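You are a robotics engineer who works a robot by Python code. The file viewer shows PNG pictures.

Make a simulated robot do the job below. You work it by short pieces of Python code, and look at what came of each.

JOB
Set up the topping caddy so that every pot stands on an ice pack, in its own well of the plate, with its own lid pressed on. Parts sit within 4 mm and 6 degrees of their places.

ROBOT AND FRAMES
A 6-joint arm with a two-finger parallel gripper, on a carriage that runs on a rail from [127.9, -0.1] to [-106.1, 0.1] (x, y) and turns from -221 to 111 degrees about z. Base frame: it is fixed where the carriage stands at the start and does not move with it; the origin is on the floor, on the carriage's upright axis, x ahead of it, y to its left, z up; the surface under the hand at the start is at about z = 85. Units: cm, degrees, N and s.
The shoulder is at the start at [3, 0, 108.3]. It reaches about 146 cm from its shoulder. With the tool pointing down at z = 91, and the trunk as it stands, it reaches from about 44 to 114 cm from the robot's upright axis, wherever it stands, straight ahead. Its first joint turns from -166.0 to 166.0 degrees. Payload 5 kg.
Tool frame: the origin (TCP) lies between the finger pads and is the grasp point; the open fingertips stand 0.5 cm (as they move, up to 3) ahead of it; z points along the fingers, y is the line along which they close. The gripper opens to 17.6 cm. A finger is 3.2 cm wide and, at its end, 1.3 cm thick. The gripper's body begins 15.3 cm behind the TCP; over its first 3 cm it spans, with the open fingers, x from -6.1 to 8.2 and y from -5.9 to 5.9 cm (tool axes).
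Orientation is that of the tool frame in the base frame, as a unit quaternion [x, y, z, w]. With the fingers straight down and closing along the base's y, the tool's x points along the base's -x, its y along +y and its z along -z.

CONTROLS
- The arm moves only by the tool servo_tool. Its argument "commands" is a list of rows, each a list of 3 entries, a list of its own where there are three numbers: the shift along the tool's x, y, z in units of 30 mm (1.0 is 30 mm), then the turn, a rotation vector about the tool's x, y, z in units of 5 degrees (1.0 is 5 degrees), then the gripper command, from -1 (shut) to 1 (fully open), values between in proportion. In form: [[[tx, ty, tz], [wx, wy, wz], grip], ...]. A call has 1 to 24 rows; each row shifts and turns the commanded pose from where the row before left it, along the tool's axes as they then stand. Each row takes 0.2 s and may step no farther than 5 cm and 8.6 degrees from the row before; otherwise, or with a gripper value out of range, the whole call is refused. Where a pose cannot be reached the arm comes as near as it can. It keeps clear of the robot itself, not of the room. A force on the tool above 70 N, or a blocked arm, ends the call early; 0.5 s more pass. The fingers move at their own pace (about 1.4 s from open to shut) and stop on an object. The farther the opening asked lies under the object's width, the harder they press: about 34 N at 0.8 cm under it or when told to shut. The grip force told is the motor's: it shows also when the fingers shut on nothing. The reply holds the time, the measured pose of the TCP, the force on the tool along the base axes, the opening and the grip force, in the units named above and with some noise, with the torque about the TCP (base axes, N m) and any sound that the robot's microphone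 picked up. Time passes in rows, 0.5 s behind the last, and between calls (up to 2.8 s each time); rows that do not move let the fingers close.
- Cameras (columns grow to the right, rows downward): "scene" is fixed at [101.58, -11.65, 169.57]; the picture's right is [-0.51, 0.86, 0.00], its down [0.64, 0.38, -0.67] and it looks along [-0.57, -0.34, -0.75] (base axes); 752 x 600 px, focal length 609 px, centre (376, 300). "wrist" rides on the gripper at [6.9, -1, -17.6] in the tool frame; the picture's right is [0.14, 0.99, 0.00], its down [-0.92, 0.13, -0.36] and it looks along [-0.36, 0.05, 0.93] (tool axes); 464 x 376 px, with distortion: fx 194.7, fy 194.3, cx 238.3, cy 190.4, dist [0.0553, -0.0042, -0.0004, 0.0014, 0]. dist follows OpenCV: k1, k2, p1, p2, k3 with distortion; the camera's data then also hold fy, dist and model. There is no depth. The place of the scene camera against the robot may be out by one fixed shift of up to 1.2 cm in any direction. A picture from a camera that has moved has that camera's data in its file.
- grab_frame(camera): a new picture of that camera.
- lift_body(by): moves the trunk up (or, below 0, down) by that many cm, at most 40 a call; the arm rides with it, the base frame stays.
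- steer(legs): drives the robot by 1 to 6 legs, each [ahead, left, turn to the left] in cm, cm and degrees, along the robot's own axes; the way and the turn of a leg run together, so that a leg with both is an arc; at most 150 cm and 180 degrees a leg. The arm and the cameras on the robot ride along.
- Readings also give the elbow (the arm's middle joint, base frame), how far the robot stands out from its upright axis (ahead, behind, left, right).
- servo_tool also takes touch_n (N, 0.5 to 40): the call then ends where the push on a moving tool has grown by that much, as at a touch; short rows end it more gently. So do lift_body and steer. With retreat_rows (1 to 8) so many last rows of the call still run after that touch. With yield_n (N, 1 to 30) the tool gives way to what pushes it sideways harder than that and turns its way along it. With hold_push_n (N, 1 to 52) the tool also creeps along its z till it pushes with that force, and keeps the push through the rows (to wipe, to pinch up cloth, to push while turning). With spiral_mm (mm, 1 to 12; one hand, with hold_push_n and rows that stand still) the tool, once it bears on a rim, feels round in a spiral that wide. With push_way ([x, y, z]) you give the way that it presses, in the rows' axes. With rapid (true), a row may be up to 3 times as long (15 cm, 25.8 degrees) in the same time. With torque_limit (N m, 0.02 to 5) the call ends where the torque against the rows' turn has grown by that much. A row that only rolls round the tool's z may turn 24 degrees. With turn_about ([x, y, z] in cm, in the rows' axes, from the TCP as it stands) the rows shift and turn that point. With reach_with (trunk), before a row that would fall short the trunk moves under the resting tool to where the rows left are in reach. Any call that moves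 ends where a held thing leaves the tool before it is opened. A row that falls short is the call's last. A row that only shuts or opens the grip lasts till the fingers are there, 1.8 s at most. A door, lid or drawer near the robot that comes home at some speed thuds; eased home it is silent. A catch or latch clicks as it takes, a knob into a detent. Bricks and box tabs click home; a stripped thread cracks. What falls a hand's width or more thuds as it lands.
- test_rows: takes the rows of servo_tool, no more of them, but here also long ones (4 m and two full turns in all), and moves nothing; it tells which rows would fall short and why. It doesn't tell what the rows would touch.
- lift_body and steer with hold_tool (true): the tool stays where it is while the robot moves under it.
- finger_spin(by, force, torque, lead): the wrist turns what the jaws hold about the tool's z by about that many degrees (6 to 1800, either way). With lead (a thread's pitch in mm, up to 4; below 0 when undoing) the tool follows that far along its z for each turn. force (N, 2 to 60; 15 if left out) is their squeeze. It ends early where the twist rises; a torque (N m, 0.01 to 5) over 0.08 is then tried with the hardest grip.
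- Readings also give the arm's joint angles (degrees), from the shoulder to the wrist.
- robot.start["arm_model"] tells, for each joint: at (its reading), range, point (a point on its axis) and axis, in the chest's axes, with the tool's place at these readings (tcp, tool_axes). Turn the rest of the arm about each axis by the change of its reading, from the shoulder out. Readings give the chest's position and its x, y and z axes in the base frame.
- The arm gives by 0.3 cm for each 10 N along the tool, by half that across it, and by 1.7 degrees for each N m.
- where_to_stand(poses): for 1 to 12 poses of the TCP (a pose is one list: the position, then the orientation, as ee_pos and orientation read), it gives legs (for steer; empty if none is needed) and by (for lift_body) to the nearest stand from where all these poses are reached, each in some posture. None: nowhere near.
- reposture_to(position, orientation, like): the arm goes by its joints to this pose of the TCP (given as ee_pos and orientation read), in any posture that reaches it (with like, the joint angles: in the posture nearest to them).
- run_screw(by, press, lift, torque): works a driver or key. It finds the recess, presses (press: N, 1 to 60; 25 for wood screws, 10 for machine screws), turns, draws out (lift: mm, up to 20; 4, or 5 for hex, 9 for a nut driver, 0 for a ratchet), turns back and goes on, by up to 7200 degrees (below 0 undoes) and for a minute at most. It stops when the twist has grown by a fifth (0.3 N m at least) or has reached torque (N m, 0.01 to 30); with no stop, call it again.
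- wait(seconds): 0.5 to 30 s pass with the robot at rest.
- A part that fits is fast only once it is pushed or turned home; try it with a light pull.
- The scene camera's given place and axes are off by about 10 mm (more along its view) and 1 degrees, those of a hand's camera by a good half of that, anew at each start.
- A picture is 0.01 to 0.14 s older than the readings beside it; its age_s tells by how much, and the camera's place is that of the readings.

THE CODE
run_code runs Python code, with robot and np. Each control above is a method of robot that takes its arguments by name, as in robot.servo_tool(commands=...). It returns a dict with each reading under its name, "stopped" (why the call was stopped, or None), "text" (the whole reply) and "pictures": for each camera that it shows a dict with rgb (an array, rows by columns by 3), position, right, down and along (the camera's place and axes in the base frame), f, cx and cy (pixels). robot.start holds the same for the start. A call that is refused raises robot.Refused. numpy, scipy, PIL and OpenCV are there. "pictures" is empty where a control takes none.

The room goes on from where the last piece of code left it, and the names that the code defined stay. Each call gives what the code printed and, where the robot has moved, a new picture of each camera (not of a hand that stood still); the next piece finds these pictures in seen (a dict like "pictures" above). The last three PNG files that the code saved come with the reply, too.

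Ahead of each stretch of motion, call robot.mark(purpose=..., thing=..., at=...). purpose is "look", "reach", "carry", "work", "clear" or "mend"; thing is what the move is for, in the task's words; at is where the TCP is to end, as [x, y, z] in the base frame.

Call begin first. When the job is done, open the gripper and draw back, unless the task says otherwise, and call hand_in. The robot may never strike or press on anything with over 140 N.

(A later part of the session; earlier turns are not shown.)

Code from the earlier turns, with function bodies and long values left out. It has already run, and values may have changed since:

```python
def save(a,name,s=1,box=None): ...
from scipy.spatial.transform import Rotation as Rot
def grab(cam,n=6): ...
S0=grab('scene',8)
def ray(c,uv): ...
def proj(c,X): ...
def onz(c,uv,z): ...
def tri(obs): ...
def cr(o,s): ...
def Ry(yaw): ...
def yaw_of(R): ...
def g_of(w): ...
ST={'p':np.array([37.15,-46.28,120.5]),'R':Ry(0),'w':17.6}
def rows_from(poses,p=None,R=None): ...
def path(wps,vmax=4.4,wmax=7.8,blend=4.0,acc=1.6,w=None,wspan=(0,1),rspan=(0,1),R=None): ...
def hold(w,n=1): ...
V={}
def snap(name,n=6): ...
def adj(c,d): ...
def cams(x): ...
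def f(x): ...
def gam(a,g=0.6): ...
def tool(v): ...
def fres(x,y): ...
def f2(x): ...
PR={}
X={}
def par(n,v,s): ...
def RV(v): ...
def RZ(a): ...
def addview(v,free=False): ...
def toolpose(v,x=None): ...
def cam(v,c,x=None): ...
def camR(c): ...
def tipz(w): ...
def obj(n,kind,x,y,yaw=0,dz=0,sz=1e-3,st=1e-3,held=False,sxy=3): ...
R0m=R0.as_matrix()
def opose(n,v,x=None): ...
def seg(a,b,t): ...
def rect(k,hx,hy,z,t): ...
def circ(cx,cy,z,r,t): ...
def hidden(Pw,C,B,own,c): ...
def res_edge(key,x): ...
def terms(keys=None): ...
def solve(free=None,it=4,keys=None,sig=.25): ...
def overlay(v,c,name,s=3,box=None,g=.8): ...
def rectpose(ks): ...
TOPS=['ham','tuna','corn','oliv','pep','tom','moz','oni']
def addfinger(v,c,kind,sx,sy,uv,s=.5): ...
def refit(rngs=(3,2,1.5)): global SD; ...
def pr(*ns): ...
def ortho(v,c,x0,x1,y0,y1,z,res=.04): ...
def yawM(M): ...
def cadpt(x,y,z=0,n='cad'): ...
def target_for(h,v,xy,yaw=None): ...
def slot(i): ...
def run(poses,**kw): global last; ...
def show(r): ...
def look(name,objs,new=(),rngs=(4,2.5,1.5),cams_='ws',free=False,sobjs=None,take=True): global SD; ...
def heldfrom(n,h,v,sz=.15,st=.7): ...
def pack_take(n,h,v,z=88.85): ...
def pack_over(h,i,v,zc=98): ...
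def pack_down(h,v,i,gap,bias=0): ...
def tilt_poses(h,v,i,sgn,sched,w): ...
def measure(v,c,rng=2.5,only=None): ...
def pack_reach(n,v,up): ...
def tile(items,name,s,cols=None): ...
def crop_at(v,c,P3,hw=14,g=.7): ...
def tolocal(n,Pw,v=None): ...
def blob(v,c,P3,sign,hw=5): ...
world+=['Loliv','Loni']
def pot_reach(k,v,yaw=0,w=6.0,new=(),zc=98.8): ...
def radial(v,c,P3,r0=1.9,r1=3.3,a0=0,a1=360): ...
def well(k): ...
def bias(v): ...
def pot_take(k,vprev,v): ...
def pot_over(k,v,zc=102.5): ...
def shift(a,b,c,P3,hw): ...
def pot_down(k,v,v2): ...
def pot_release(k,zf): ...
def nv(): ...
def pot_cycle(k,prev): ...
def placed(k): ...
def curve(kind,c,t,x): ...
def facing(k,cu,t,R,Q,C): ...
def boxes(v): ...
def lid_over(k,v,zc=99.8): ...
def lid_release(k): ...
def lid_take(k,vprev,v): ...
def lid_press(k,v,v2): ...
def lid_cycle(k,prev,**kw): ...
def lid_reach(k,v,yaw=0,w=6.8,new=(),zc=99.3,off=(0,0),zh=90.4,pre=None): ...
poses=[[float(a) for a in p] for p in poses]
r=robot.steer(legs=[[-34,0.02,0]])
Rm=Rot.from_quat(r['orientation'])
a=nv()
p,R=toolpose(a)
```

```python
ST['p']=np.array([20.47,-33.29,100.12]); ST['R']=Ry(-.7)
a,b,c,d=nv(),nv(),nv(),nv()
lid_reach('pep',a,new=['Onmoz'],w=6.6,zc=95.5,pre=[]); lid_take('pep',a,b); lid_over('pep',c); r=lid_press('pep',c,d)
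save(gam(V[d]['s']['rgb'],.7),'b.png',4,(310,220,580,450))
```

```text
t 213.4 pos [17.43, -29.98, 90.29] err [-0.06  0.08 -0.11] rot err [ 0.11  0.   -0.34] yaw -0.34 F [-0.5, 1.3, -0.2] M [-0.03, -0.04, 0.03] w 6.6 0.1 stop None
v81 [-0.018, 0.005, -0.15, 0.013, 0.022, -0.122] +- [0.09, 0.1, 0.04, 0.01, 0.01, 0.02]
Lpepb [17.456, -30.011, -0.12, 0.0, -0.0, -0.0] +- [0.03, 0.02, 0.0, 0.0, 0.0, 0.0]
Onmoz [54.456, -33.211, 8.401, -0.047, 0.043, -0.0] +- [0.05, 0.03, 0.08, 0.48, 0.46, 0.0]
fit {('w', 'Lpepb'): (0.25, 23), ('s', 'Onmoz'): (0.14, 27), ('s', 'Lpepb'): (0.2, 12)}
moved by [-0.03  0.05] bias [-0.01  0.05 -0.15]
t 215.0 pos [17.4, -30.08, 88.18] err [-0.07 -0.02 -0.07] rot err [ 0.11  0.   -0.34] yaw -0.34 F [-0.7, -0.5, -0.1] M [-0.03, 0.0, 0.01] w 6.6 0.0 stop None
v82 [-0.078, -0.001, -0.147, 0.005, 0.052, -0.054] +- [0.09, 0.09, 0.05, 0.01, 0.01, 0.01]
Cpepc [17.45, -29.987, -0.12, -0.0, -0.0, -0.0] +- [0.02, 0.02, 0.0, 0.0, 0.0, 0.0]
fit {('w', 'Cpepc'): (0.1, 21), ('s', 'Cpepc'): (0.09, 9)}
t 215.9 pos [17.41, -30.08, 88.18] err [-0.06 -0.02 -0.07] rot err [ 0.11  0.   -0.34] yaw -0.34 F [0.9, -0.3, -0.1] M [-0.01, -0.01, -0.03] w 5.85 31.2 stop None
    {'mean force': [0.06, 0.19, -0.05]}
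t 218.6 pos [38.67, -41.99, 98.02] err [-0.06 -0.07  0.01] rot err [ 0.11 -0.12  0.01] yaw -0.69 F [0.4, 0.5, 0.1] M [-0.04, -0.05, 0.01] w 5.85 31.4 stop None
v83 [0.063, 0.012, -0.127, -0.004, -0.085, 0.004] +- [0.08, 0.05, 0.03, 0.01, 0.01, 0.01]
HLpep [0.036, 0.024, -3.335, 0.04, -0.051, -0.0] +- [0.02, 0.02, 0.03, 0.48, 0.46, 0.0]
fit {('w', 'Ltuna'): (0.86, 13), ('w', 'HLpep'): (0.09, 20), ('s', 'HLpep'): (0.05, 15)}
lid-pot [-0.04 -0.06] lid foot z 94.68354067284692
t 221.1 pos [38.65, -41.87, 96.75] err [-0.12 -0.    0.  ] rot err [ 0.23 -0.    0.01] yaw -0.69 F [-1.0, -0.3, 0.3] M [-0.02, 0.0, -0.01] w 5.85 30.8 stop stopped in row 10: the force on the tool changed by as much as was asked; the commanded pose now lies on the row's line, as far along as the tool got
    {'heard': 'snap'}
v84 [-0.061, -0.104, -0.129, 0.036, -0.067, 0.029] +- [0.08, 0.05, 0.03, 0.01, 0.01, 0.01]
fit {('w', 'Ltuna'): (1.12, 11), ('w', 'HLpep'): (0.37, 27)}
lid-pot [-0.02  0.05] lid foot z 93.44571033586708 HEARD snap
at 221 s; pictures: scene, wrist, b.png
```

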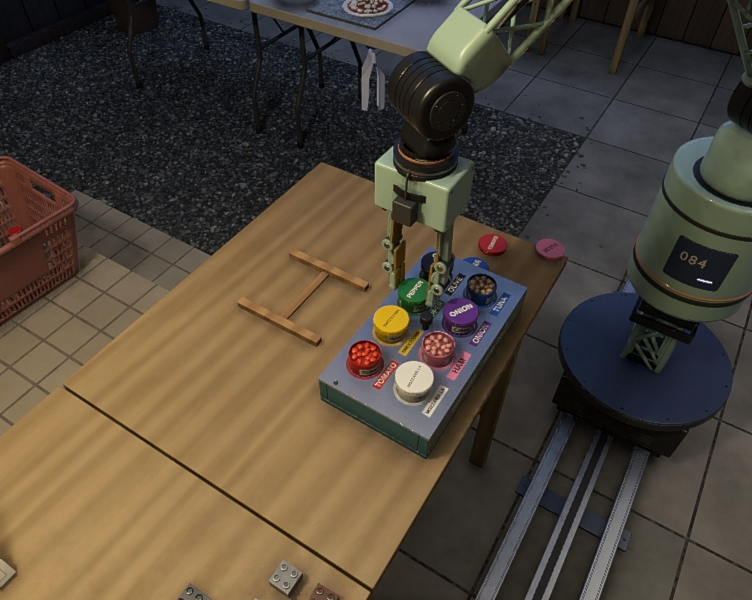

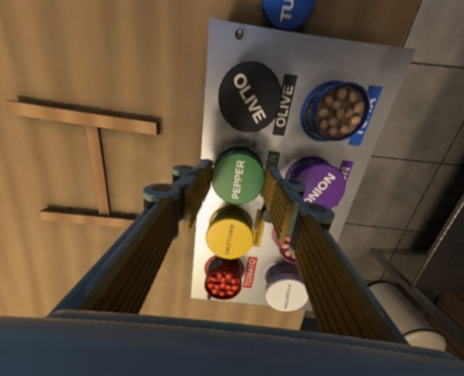

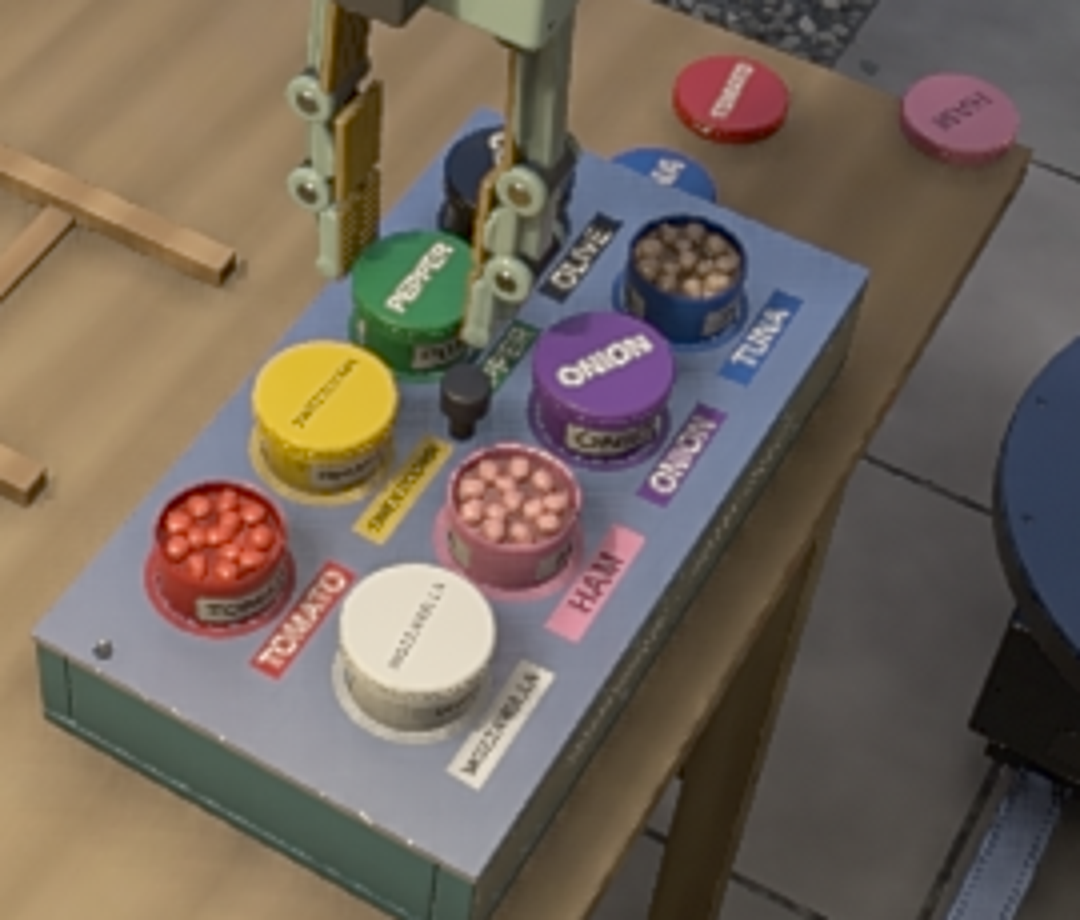

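```python
lid_release('pep'); r=lid_cycle('tuna','pep',w=6.8)
```

```text
t 221.7 pos [38.79, -41.9, 96.7] err [ 0.02 -0.03 -0.05] rot err [ 0.11 -0.    0.01] yaw -0.69 F [0.7, 0.0, -0.1] M [-0.03, 0.02, 0.02] w 6.61 0.1 stop None
    {'mean force': [-0.11, 0.19, 0.55]}
t 224.0 pos [20.14, -38.64, 90.36] err [ 0.13  0.01 -0.04] rot err [ 0.23  0.11 -0.11] yaw -0.11 F [0.0, -0.6, 0.2] M [-0.03, -0.05, 0.02] w 6.75 0.0 stop None
v85 [-0.026, -0.066, -0.269, 0.043, -0.005, -0.141] +- [0.09, 0.09, 0.05, 0.01, 0.01, 0.02]
Ltunab [19.986, -38.632, -0.12, -0.0, 0.0, -0.0] +- [0.02, 0.03, 0.0, 0.0, 0.0, 0.0]
Onpep [38.753, -41.907, 8.404, 0.081, -0.025, -0.0] +- [0.06, 0.04, 0.07, 0.48, 0.46, 0.0]
fit {('w', 'Wtuna'): (0.76, 4), ('w', 'Onoliv'): (0.74, 6), ('w', 'Ltunab'): (0.49, 30), ('s', 'Onpep'): (0.16, 21), ('s', 'Ltunab'): (0.18, 6)}
moved by [-0.03  0.02] bias [ 0.06  0.   -0.15]
t 225.5 pos [19.96, -38.5, 88.13] err [ 0.04  0.13 -0.12] rot err [ 0.23  0.   -0.11] yaw -0.11 F [-0.2, -0.1, 0.2] M [0.0, 0.03, 0.01] w 6.75 0.0 stop None
v86 [0.025, 0.101, -0.238, -0.003, 0.02, -0.059] +- [0.09, 0.09, 0.05, 0.01, 0.01, 0.01]
Ctunac [20.0, -38.607, -0.12, -0.0, 0.0, -0.0] +- [0.02, 0.03, 0.0, 0.0, 0.0, 0.0]
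fit {('w', 'Onoliv'): (0.53, 5), ('w', 'Ctunac'): (0.43, 31), ('s', 'Ctunac'): (0.25, 6)}
t 226.5 pos [19.95, -38.49, 88.14] err [ 0.03  0.14 -0.11] rot err [ 0.23  0.   -0.11] yaw -0.11 F [0.3, 0.6, 0.1] M [0.07, -0.02, 0.0] w 5.83 32.4 stop None
    {'mean force': [0.01, 0.04, 0.18]}
t 228.8 pos [30.82, -32.94, 97.89] err [-0.13  0.01 -0.07] rot err [ 0.46 -0.35 -0.22] yaw -0.92 F [-0.8, 0.2, -1.2] M [-0.02, -0.02, 0.0] w 5.83 32.6 stop None
v87 [0.1, -0.079, -0.039, 0.035, 0.04, -0.021] +- [0.1, 0.07, 0.04, 0.01, 0.02, 0.02]
HLtuna [0.063, 0.013, -3.218, -0.006, -0.136, -0.0] +- [0.02, 0.02, 0.03, 0.48, 0.45, 0.0]
fit {('w', 'HLtuna'): (0.14, 25), ('s', 'HLtuna'): (0.24, 16)}
lid-pot [-0.03  0.09] lid foot z 94.69697407264685
t 231.2 pos [31.01, -32.96, 96.7] err [0.03 0.07 0.  ] rot err [ 0.34 -0.23 -0.22] yaw -0.92 F [0.3, 0.7, 1.0] M [-0.04, 0.04, 0.02] w 5.83 32.6 stop stopped in row 9: the force on the tool changed by as much as was asked; the commanded pose now lies on the row's line, as far along as the tool got
    {'heard': 'snap'}
v88 [-0.034, -0.029, 0.082, -0.039, -0.035, -0.082] +- [0.14, 0.08, 0.05, 0.01, 0.02, 0.02]
fit {('w', 'Ltom'): (0.55, 7), ('w', 'Ononi'): (0.37, 27)}
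lid-pot [-0.01 -0.05] lid foot z 93.42567717933174 HEARD snap
at 231 s; pictures: scene, wrist, b.png
```

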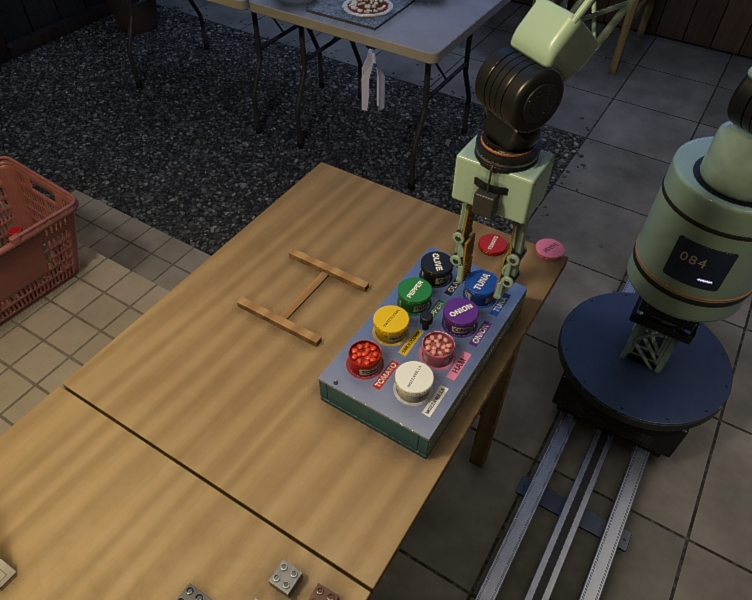

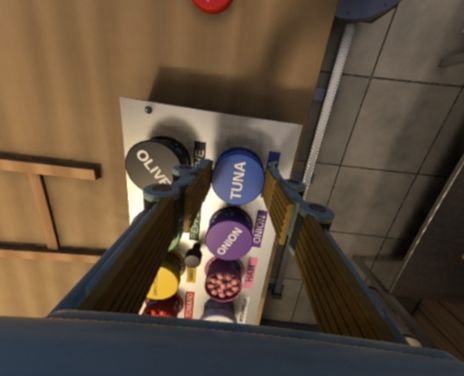

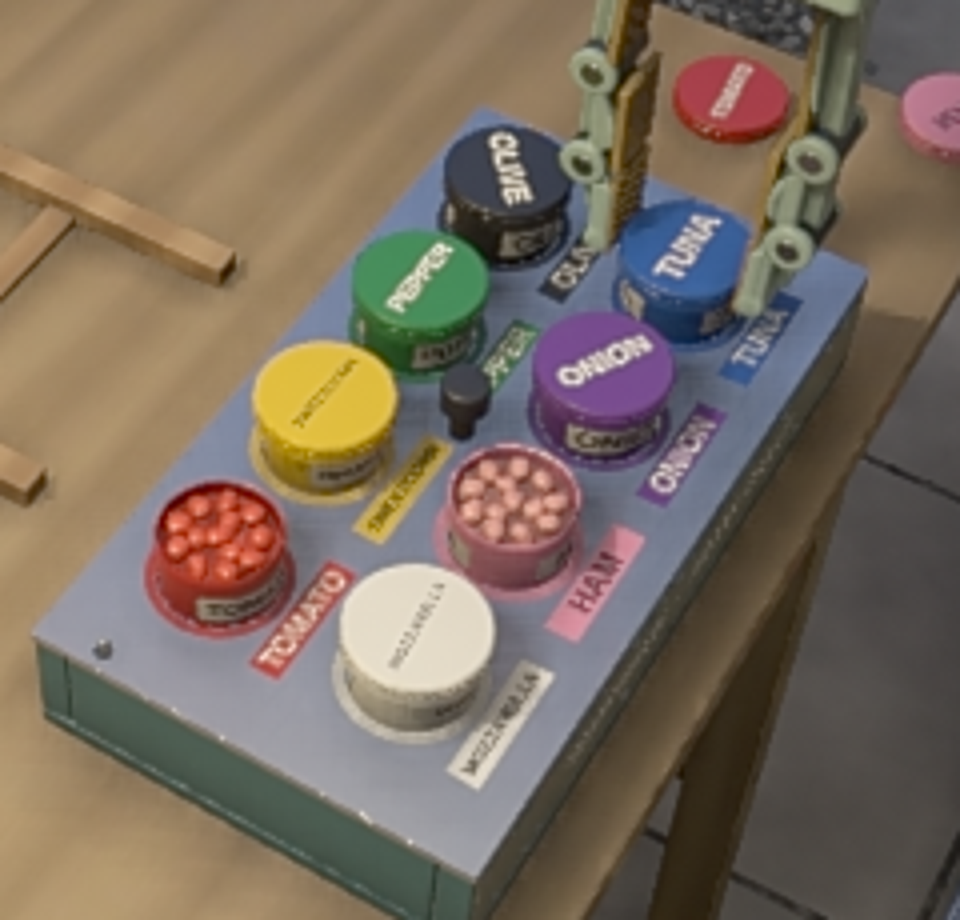

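```python
lid_release('tuna'); a=nv(); lid_reach('ham',a,new=['Ontuna'],w=7.4)
overlay(a,'w','a.png',5,(150,90,340,260))
```

```text
t 231.9 pos [31.01, -32.95, 96.7] err [0.03 0.08 0.  ] rot err [ 0.34 -0.23 -0.22] yaw -0.92 F [-0.6, 0.4, 0.6] M [-0.01, 0.03, -0.02] w 6.64 0.0 stop None
    {'mean force': [-0.03, 0.06, 0.16]}
t 234.4 pos [6.85, -27.98, 90.31] err [ 0.    0.03 -0.09] rot err [ 0.34  0.   -0.23] yaw -0.23 F [-0.8, 0.5, 0.2] M [-0.02, -0.03, -0.03] w 7.34 0.0 stop None
v89 [-0.004, 0.027, 0.0, -0.046, -0.01, 0.013] +- [0.12, 0.12, 0.12, 0.04, 0.03, 0.04]
Lhamb [6.934, -27.964, -0.12, -0.0, 0.0, -0.0] +- [0.04, 0.03, 0.0, 0.0, 0.0, 0.0]
Ontuna [31.042, -33.006, 8.432, 0.027, 0.133, -0.0] +- [0.06, 0.04, 0.07, 0.48, 0.46, 0.0]
fit {('w', 'Lhamb'): (0.21, 34), ('s', 'Ontuna'): (0.23, 22), ('s', 'Lhamb'): (0.38, 16)}
moved by [0.09 0.05] bias [-0.05  0.   -0.05]
at 234 s; pictures: scene, wrist, a.png
```

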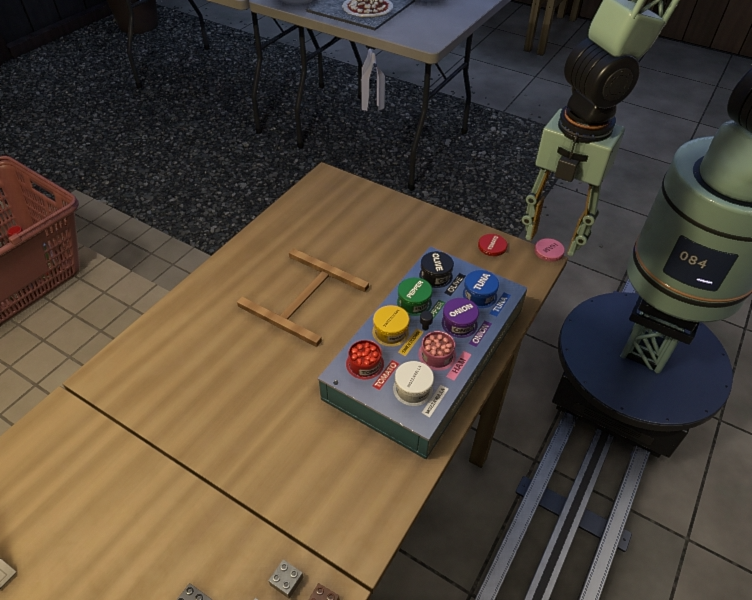

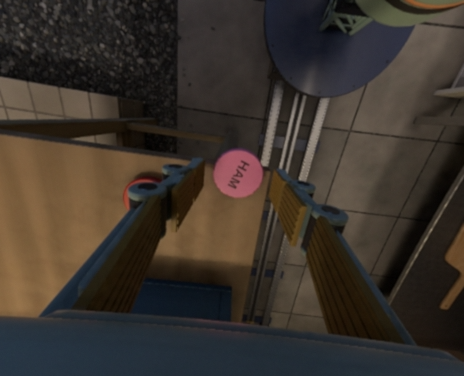

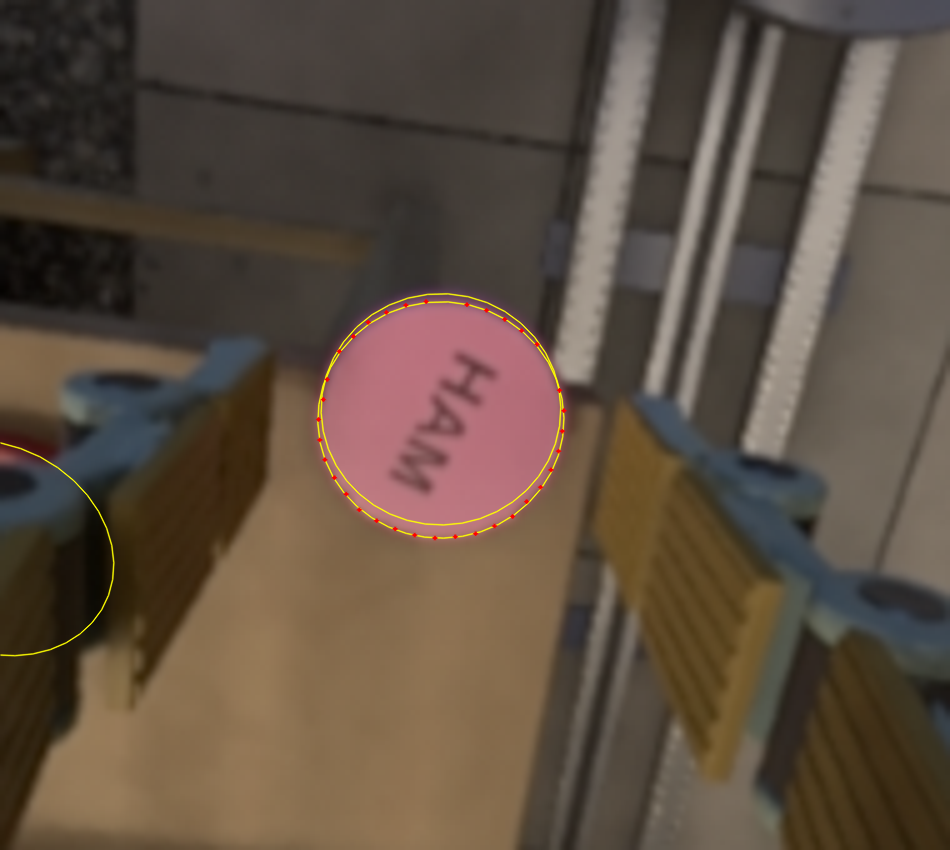

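```python
X['Lhamb'][0]=6.87
b,c,d=nv(),nv(),nv(); lid_take('ham',a,b); lid_over('ham',c)
overlay(c,'w','a.png',8,(180,120,300,230))
r=lid_press('ham',c,d); save(gam(V[d]['s']['rgb'],.7),'b.png',4,(310,220,550,450))
```

```text
t 235.9 pos [6.99, -27.83, 87.92] err [ 0.07  0.14 -0.23] rot err [ 0.23  0.   -0.23] yaw -0.23 F [0.6, -0.3, -0.6] M [-0.01, 0.02, 0.0] w 7.34 0.0 stop None
v90 [0.002, 0.01, -0.0, -0.025, 0.003, 0.019] +- [0.12, 0.12, 0.12, 0.04, 0.03, 0.04]
Chamc [6.842, -27.967, -0.12, -0.0, 0.0, -0.0] +- [0.04, 0.04, 0.0, 0.0, 0.0, 0.0]
fit {('w', 'Chamc'): (0.26, 28), ('s', 'Chamc'): (0.2, 15)}
t 236.8 pos [6.99, -27.83, 87.96] err [ 0.07  0.14 -0.19] rot err [ 0.46 -0.23 -0.23] yaw -0.23 F [0.3, 0.8, 0.8] M [0.0, -0.03, -0.01] w 5.82 28.8 stop None
    {'mean force': [0.0, 0.18, 0.75]}
t 240.2 pos [46.76, -33.3, 97.88] err [-0.   -0.19 -0.03] rot err [ 0.11 -0.   -0.22] yaw -0.92 F [0.5, 0.5, 0.3] M [0.03, 0.01, 0.03] w 5.82 28.8 stop None
v91 [-0.027, -0.067, -0.156, 0.01, 0.001, 0.081] +- [0.08, 0.07, 0.04, 0.01, 0.01, 0.01]
HLham [-0.059, 0.003, -3.251, -0.075, 0.269, -0.0] +- [0.02, 0.02, 0.04, 0.49, 0.48, 0.0]
fit {('w', 'Onoliv'): (0.97, 4), ('w', 'Oncorn'): (0.4, 12), ('w', 'Ontuna'): (0.42, 10), ('w', 'HLham'): (0.26, 25), ('s', 'HLham'): (0.75, 16)}
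lid-pot [-0.02 -0.03] lid foot z 94.72781201206162
t 242.8 pos [46.79, -33.16, 96.63] err [ 0.02 -0.08  0.  ] rot err [ 0.11 -0.   -0.22] yaw -0.92 F [-0.9, 0.0, 1.2] M [0.03, 0.03, 0.01] w 5.82 27.8 stop stopped in row 11: the force on the tool changed by as much as was asked; the commanded pose now lies on the row's line, as far along as the tool got
    {'heard': 'snap'}
v92 [-0.066, -0.162, -0.016, 0.035, 0.014, 0.004] +- [0.09, 0.07, 0.04, 0.01, 0.01, 0.01]
fit {('w', 'Onoliv'): (0.81, 3)}
lid-pot [-0.01 -0.  ] lid foot z 93.28638873672853 HEARD snap
at 243 s; pictures: scene, wrist, a.png, b.png
```

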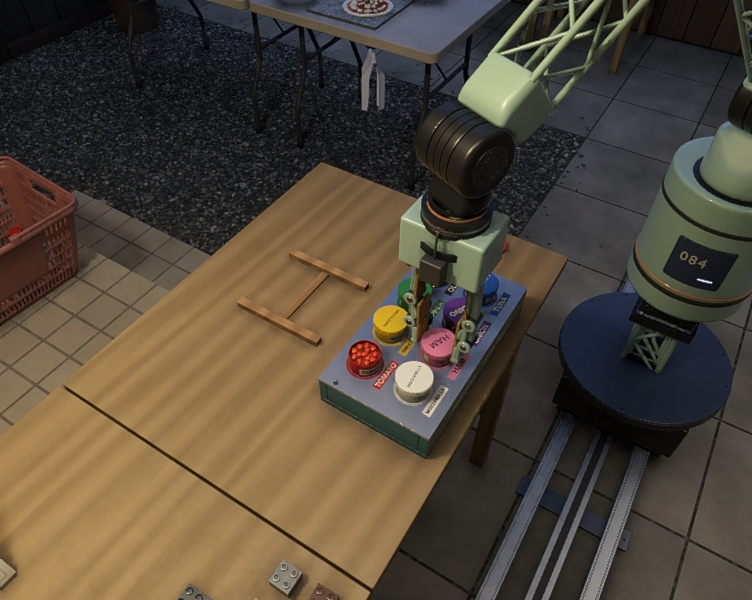

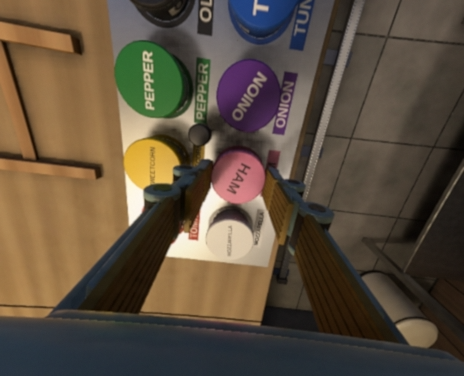

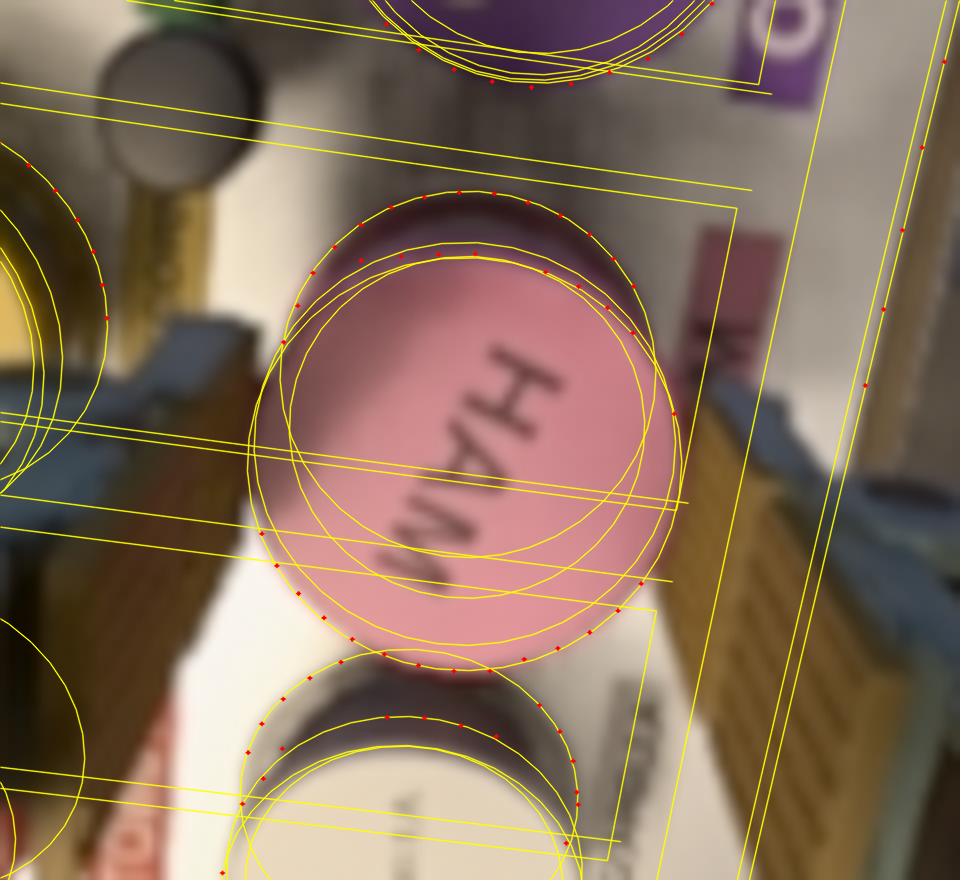

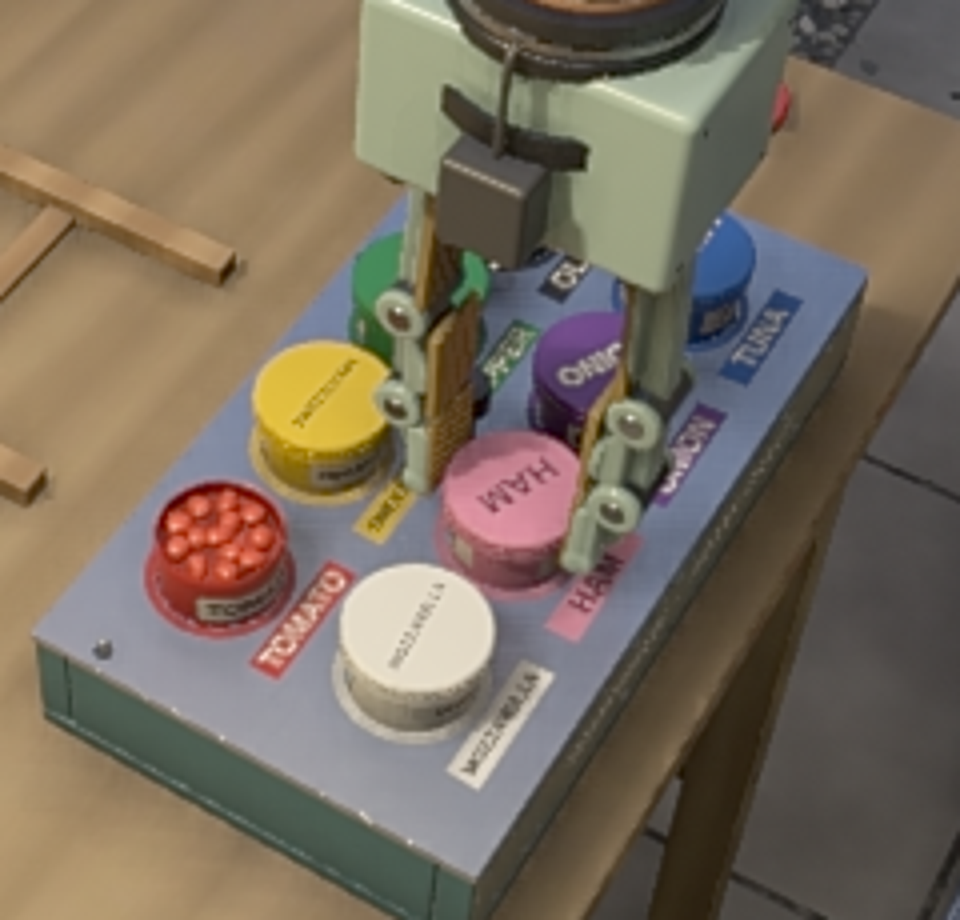

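```python
lid_release('ham'); r=lid_cycle('tom','ham',w=6.9)
```

```text
t 243.6 pos [46.72, -33.17, 96.32] err [-0.05 -0.09 -0.31] rot err [ 0.11 -0.   -0.22] yaw -0.92 F [-1.1, -1.2, 0.2] M [0.03, 0.0, -0.03] w 6.6 0.1 stop None
    {'mean force': [-0.16, -0.22, 0.47]}
t 246.6 pos [11.75, -38.28, 90.07] err [ 0.08  0.13 -0.33] rot err [ 0.23 -0.23 -0.34] yaw -0.34 F [0.1, 0.2, 1.0] M [-0.08, -0.03, 0.02] w 6.88 0.1 stop None
v93 [0.009, 0.152, -0.011, -0.09, -0.013, -0.076] +- [0.11, 0.11, 0.12, 0.03, 0.04, 0.03]
Ltomb [11.607, -38.358, -0.12, 0.0, -0.0, -0.0] +- [0.03, 0.04, 0.0, 0.0, 0.0, 0.0]
Onham [46.654, -33.133, 8.481, 0.002, 0.04, 0.0] +- [0.06, 0.04, 0.07, 0.48, 0.46, 0.0]
fit {('w', 'Ltomb'): (0.47, 30), ('s', 'Onham'): (0.16, 22), ('s', 'Ltomb'): (0.19, 16)}
moved by [-0.06  0.05] bias [-0.08  0.02 -0.19]
t 248.0 pos [11.61, -38.37, 87.92] err [-0.07  0.01 -0.37] rot err [ 0.11 -0.23 -0.34] yaw -0.34 F [-0.4, 0.1, 0.0] M [0.05, 0.04, -0.02] w 6.88 0.0 stop None
v94 [-0.014, 0.122, 0.003, -0.07, -0.028, -0.076] +- [0.11, 0.11, 0.12, 0.03, 0.04, 0.03]
Ctomc [11.562, -38.311, -0.12, 0.0, -0.0, -0.0] +- [0.03, 0.04, 0.0, 0.0, 0.0, 0.0]
fit {('w', 'Ctomc'): (0.17, 25), ('s', 'Ctomc'): (0.19, 14)}
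t 249.0 pos [11.61, -38.37, 87.93] err [-0.07  0.01 -0.36] rot err [ 0.11 -0.23 -0.34] yaw -0.34 F [0.2, -0.5, -0.1] M [0.02, -0.02, 0.02] w 5.78 30.8 stop None
    {'mean force': [0.02, -0.09, 0.0]}
t 252.8 pos [54.41, -42.16, 97.73] err [ 0.02 -0.12 -0.18] rot err [ 0.11 -0.23 -0.1 ] yaw -0.80 F [0.1, 0.1, 0.0] M [0.0, -0.02, -0.01] w 5.78 30.5 stop None
v95 [-0.051, -0.126, -0.06, 0.005, -0.071, 0.021] +- [0.08, 0.08, 0.05, 0.01, 0.01, 0.02]
HLtom [-0.056, 0.012, -3.183, -0.081, 0.076, 0.0] +- [0.02, 0.02, 0.03, 0.49, 0.47, 0.0]
fit {('w', 'Ononi'): (0.37, 11), ('w', 'Onmoz'): (0.44, 17), ('w', 'Onpep'): (0.54, 10), ('w', 'Onham'): (0.5, 29), ('w', 'HLtom'): (0.06, 21), ('s', 'HLtom'): (0.23, 13)}
lid-pot [-0.05 -0.08] lid foot z 94.69871399199589
t 255.3 pos [54.43, -42.0, 96.54] err [ 0.   -0.03  0.  ] rot err [ 0.11 -0.12 -0.1 ] yaw -0.80 F [0.2, -0.7, 2.7] M [0.0, 0.01, -0.03] w 5.78 30.3 stop stopped in row 10: the force on the tool changed by as much as was asked; the commanded pose now lies on the row's line, as far along as the tool got
    {'heard': 'snap'}
v96 [-0.054, -0.124, -0.041, 0.037, -0.065, 0.055] +- [0.09, 0.09, 0.05, 0.01, 0.01, 0.02]
fit {('w', 'Onpep'): (0.4, 9), ('w', 'Onham'): (0.55, 32)}
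lid-pot [-0.03  0.  ] lid foot z 93.35743509007064 HEARD snap
at 255 s; pictures: scene, wrist, b.png
```

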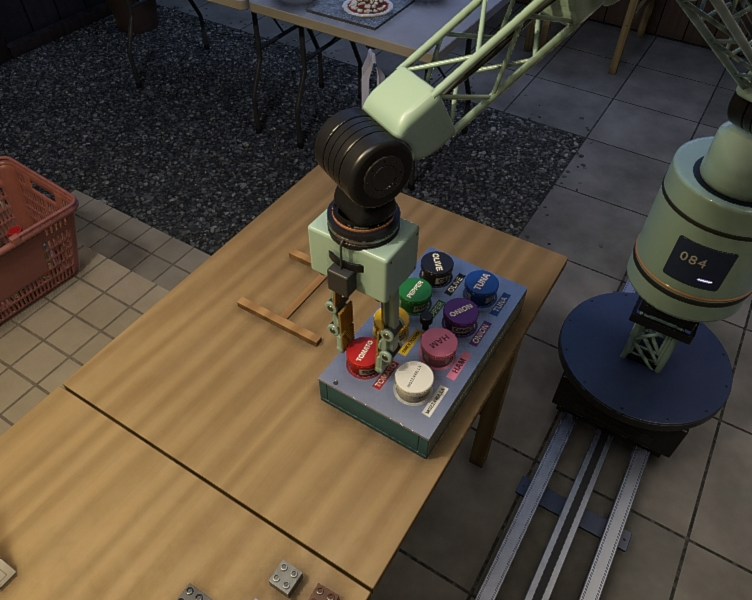

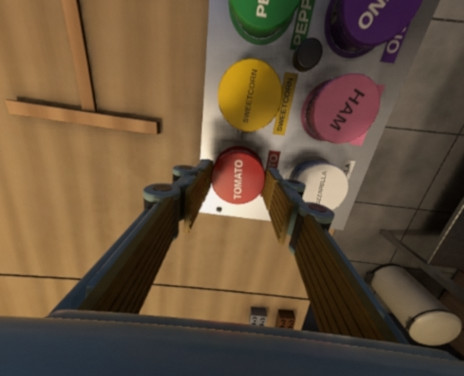

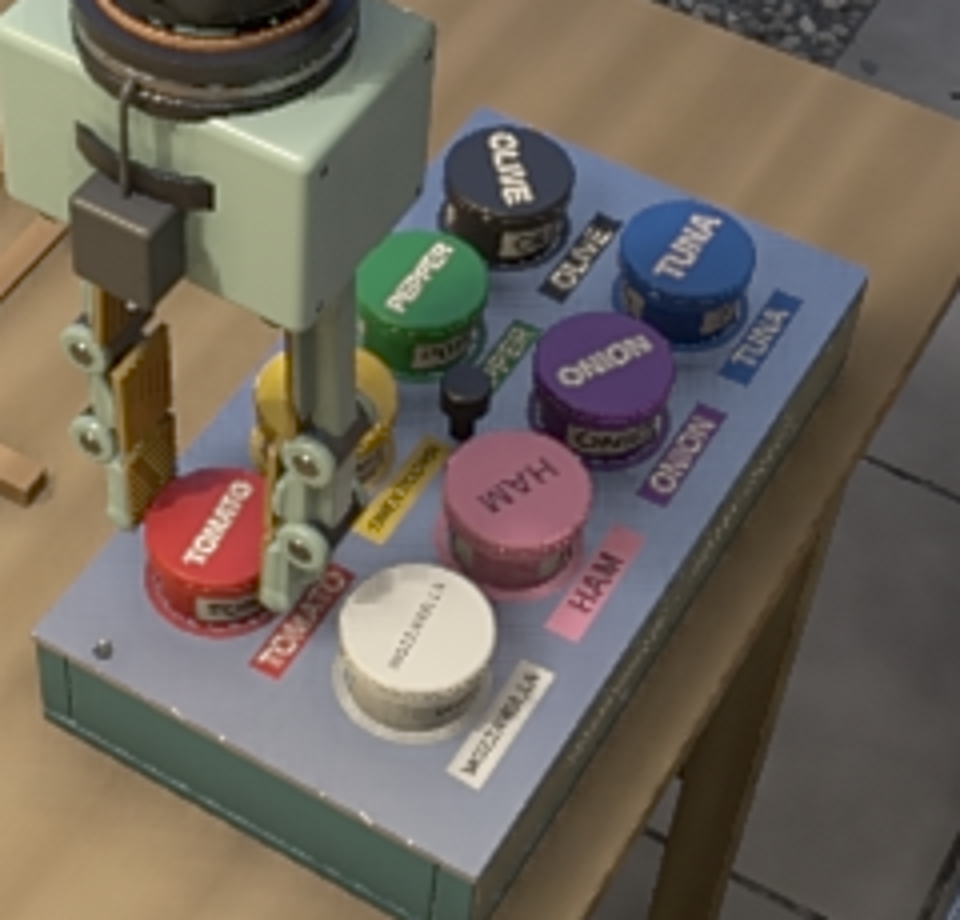

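```python
lid_release('tom'); robot.mark(purpose='clear',thing='topping caddy',at=[38,-42,114])
r=run(path([ST['p']+[0,0,7],[38,-42,114]],w=17.6,wspan=(.2,1),blend=4))
On=['On'+k for k in TOPS]
obj('plf','plate',*X['plc'][:2],X['plc'][5],dz=6.03,sz=.3,st=1)
for n in On:
    obj(n+'F','cap',*X[n][:2],dz=8.42,sz=.3,st=1.5,sxy=.5)
fin=[n for n in world if n not in On+['plc']]+['plf']+[n+'F' for n in On]
z=nv(); look(z,fin,['plf']+[n+'F' for n in On],rngs=(2.5,1.5,1.2))
print('plate vs caddy',X['plf'][:2]-X['cad'][:2],X['plf'][5]-X['cad'][5],X['plf'][2:5])
for k in TOPS: q=X['On'+k+'F']; print(k,'off well',q[:2]-well(k)[:2],'z',q[2].round(2),'tilt',q[3:5])
save(gam(V[z]['s']['rgb'],.75),'b.png',5,(305,225,545,465)); save(gam(V[z]['w']['rgb'],.8),'a.png',3)
d=np.abs(V[z]['s']['rgb']-S0['rgb']).max(2); save(np.clip(d*4,0,255),'c.png',1.3)
```

```text
t 256.1 pos [54.47, -42.06, 96.39] err [ 0.04 -0.09 -0.15] rot err [ 0.11 -0.12 -0.1 ] yaw -0.80 F [-0.1, -0.6, 0.5] M [0.03, 0.01, 0.03] w 6.59 0.0 stop None
    {'mean force': [0.03, -0.33, 0.87]}
t 258.2 pos [37.96, -42.04, 113.84] err [-0.04 -0.04 -0.16] rot err [ 0.11 -0.34 -0.1 ] yaw -0.80 F [-0.6, -0.2, -0.2] M [0.0, -0.05, 0.02] w 17.58 0.1 stop None
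v97 [-0.1, -0.207, -0.095, 0.052, -0.041, -0.022] +- [0.08, 0.09, 0.07, 0.03, 0.03, 0.04]
plf [42.638, -36.718, 5.956, -0.151, 0.101, -0.739] +- [0.03, 0.02, 0.04, 0.14, 0.07, 0.05]
OnhamF [46.689, -33.132, 8.534, -0.085, 0.385, -0.0] +- [0.06, 0.04, 0.08, 1.17, 0.95, 0.0]
OntunaF [31.017, -33.029, 8.396, -0.03, 0.431, 0.0] +- [0.04, 0.03, 0.05, 1.15, 0.9, 0.0]
OncornF [46.453, -42.001, 8.416, 0.684, 0.185, -0.0] +- [0.05, 0.04, 0.06, 1.18, 0.96, 0.0]
OnolivF [30.839, -41.791, 8.341, -0.217, -0.218, -0.0] +- [0.04, 0.03, 0.06, 1.13, 1.02, 0.0]
OnpepF [38.718, -41.907, 8.367, 0.391, -0.08, -0.0] +- [0.04, 0.03, 0.06, 1.15, 0.92, 0.0]
OntomF [54.293, -42.064, 8.243, -0.452, 0.861, 0.0] +- [0.04, 0.04, 0.06, 1.24, 1.15, 0.0]
OnmozF [54.391, -33.263, 8.29, -0.074, 0.234, -0.0] +- [0.04, 0.03, 0.06, 1.17, 0.97, 0.0]
OnoniF [38.84, -33.174, 8.374, 0.385, 0.009, -0.0] +- [0.04, 0.03, 0.05, 1.17, 0.96, 0.0]
fit {('w', 'plf'): (0.16, 148), ('w', 'OnhamF'): (0.86, 20), ('w', 'OntunaF'): (0.12, 23), ('w', 'OncornF'): (0.44, 19), ('w', 'OnolivF'): (0.08, 26), ('w', 'OnpepF'): (0.26, 23), ('w', 'OntomF'): (0.08, 10), ('w', 'OnmozF'): (0.32, 13), ('w', 'OnoniF'): (0.21, 21), ('s', 'plf'): (0.09, 183), ('s', 'OnhamF'): (0.2, 22), ('s', 'OntunaF'): (0.15, 22), ('s', 'OncornF'): (0.12, 22), ('s', 'OnolivF'): (0.13, 19), ('s', 'OnpepF'): (0.17, 22), ('s', 'OntomF'): (0.24, 22), ('s', 'OnmozF'): (0.1, 25), ('s', 'OnoniF'): (0.2, 21)}
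plate vs caddy [-0.05 -0.07] 0.05987322145823215 [ 5.96 -0.15  0.1 ]
ham off well [ 0.05 -0.01] z 8.53 tilt [-0.09  0.38]
tuna off well [ 0.01 -0.1 ] z 8.4 tilt [-0.03  0.43]
corn off well [-0.08 -0.06] z 8.42 tilt [0.68 0.18]
oliv off well [-0.06 -0.05] z 8.34 tilt [-0.22 -0.22]
pep off well [ 0.   -0.07] z 8.37 tilt [ 0.39 -0.08]
tom off well [-0.06 -0.03] z 8.24 tilt [-0.45  0.86]
moz off well [-0.07 -0.04] z 8.29 tilt [-0.07  0.23]
oni off well [ 0.01 -0.15] z 8.37 tilt [0.38 0.01]
at 258 s; pictures: scene, wrist, b.png, a.png, c.png
```

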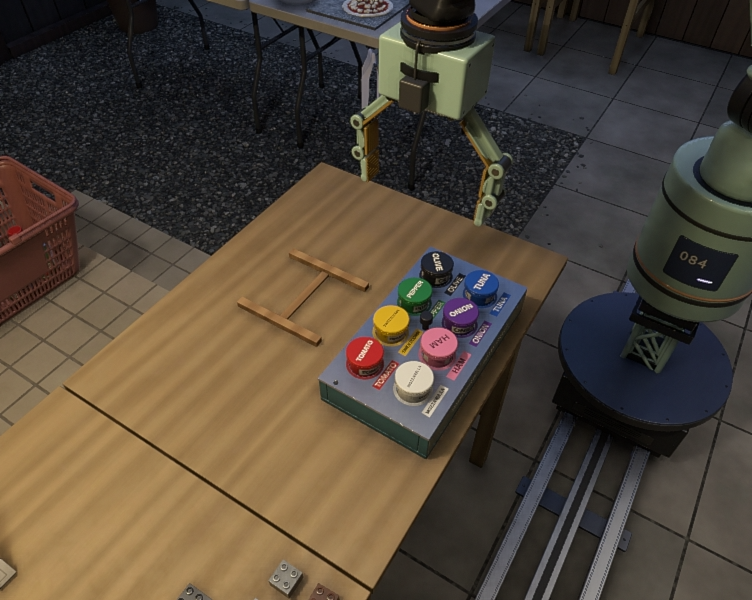

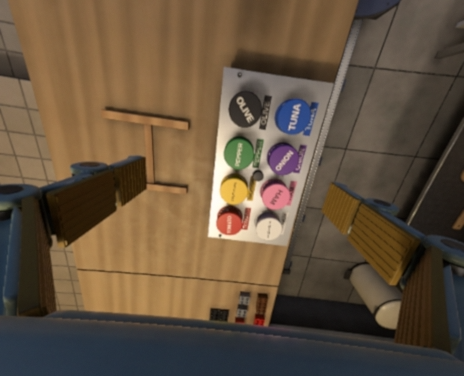

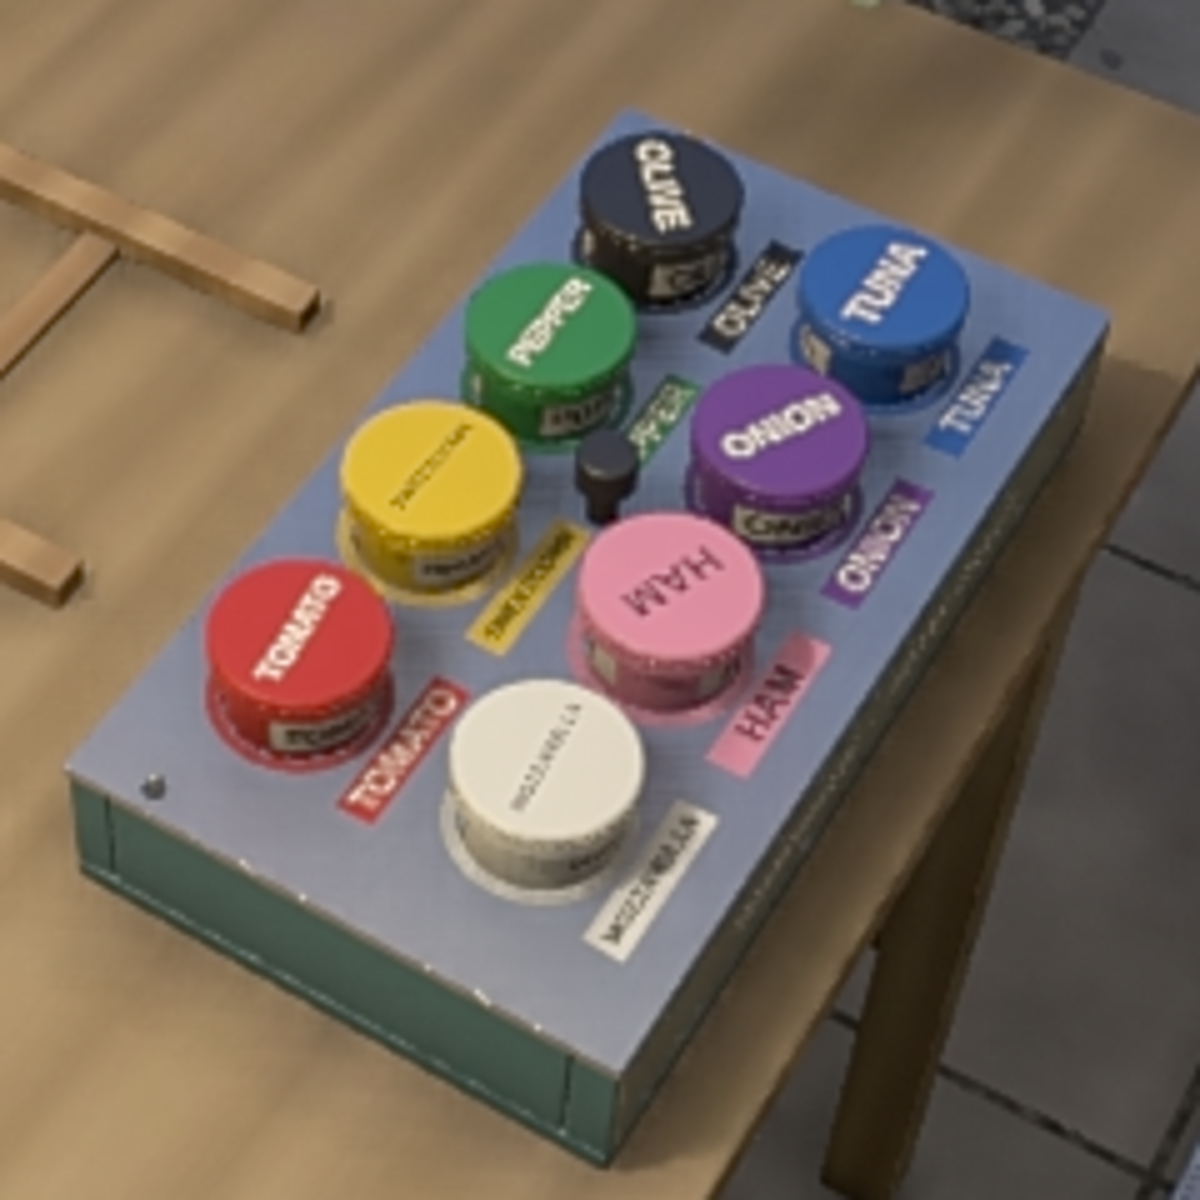

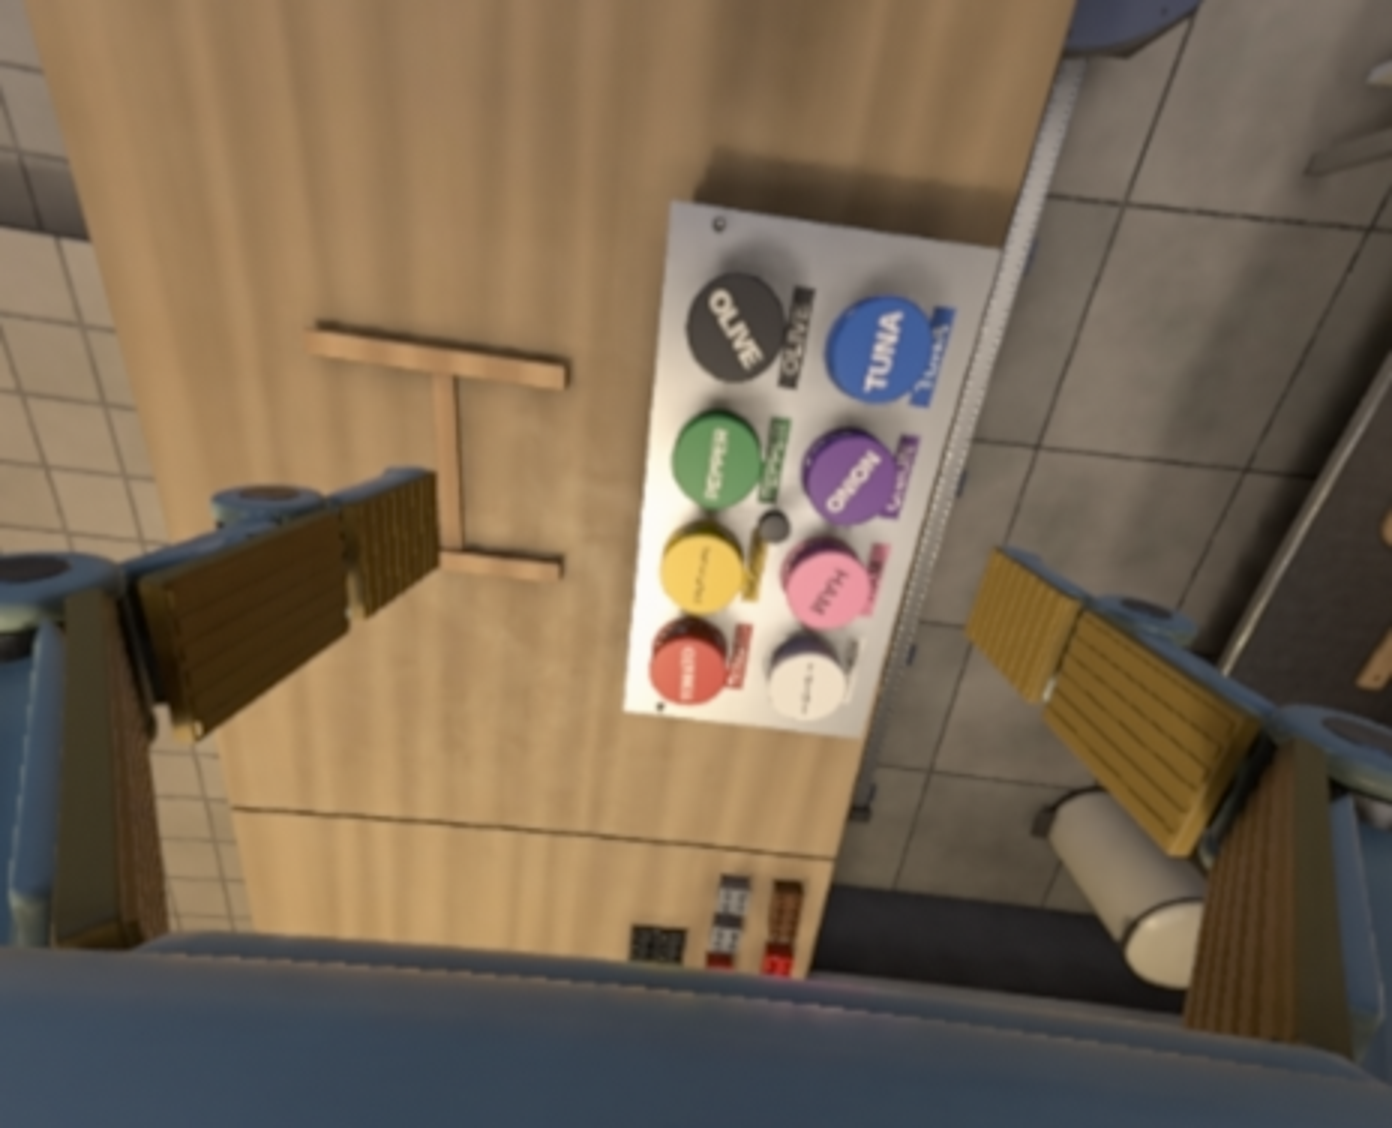

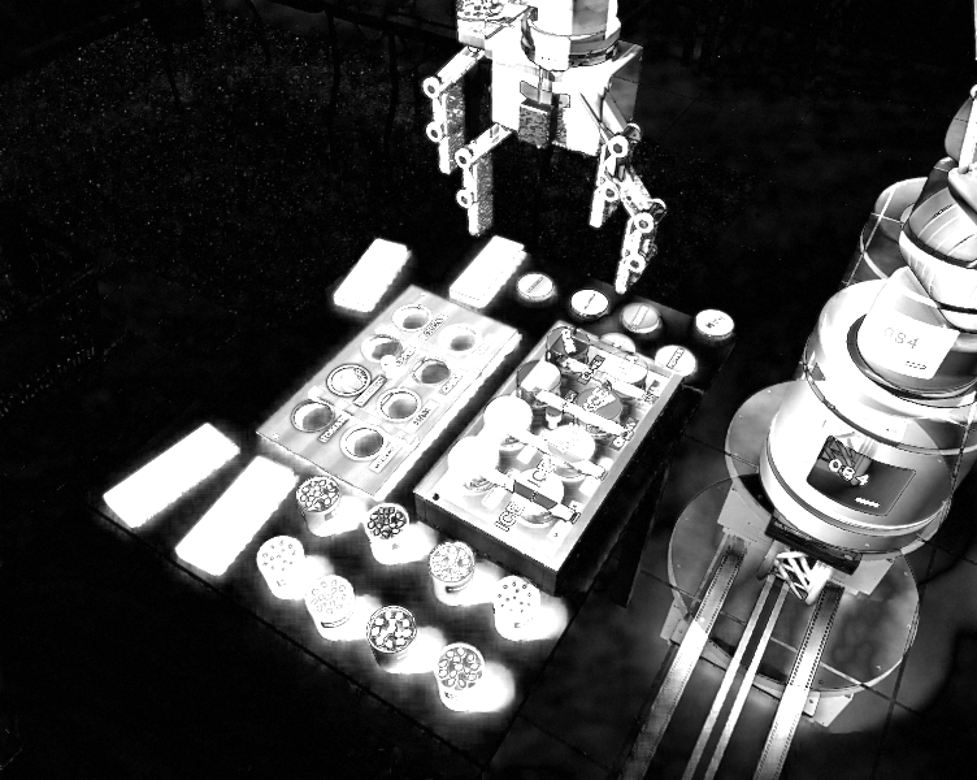

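Request:
hand_in()

```text
Handed in.
```

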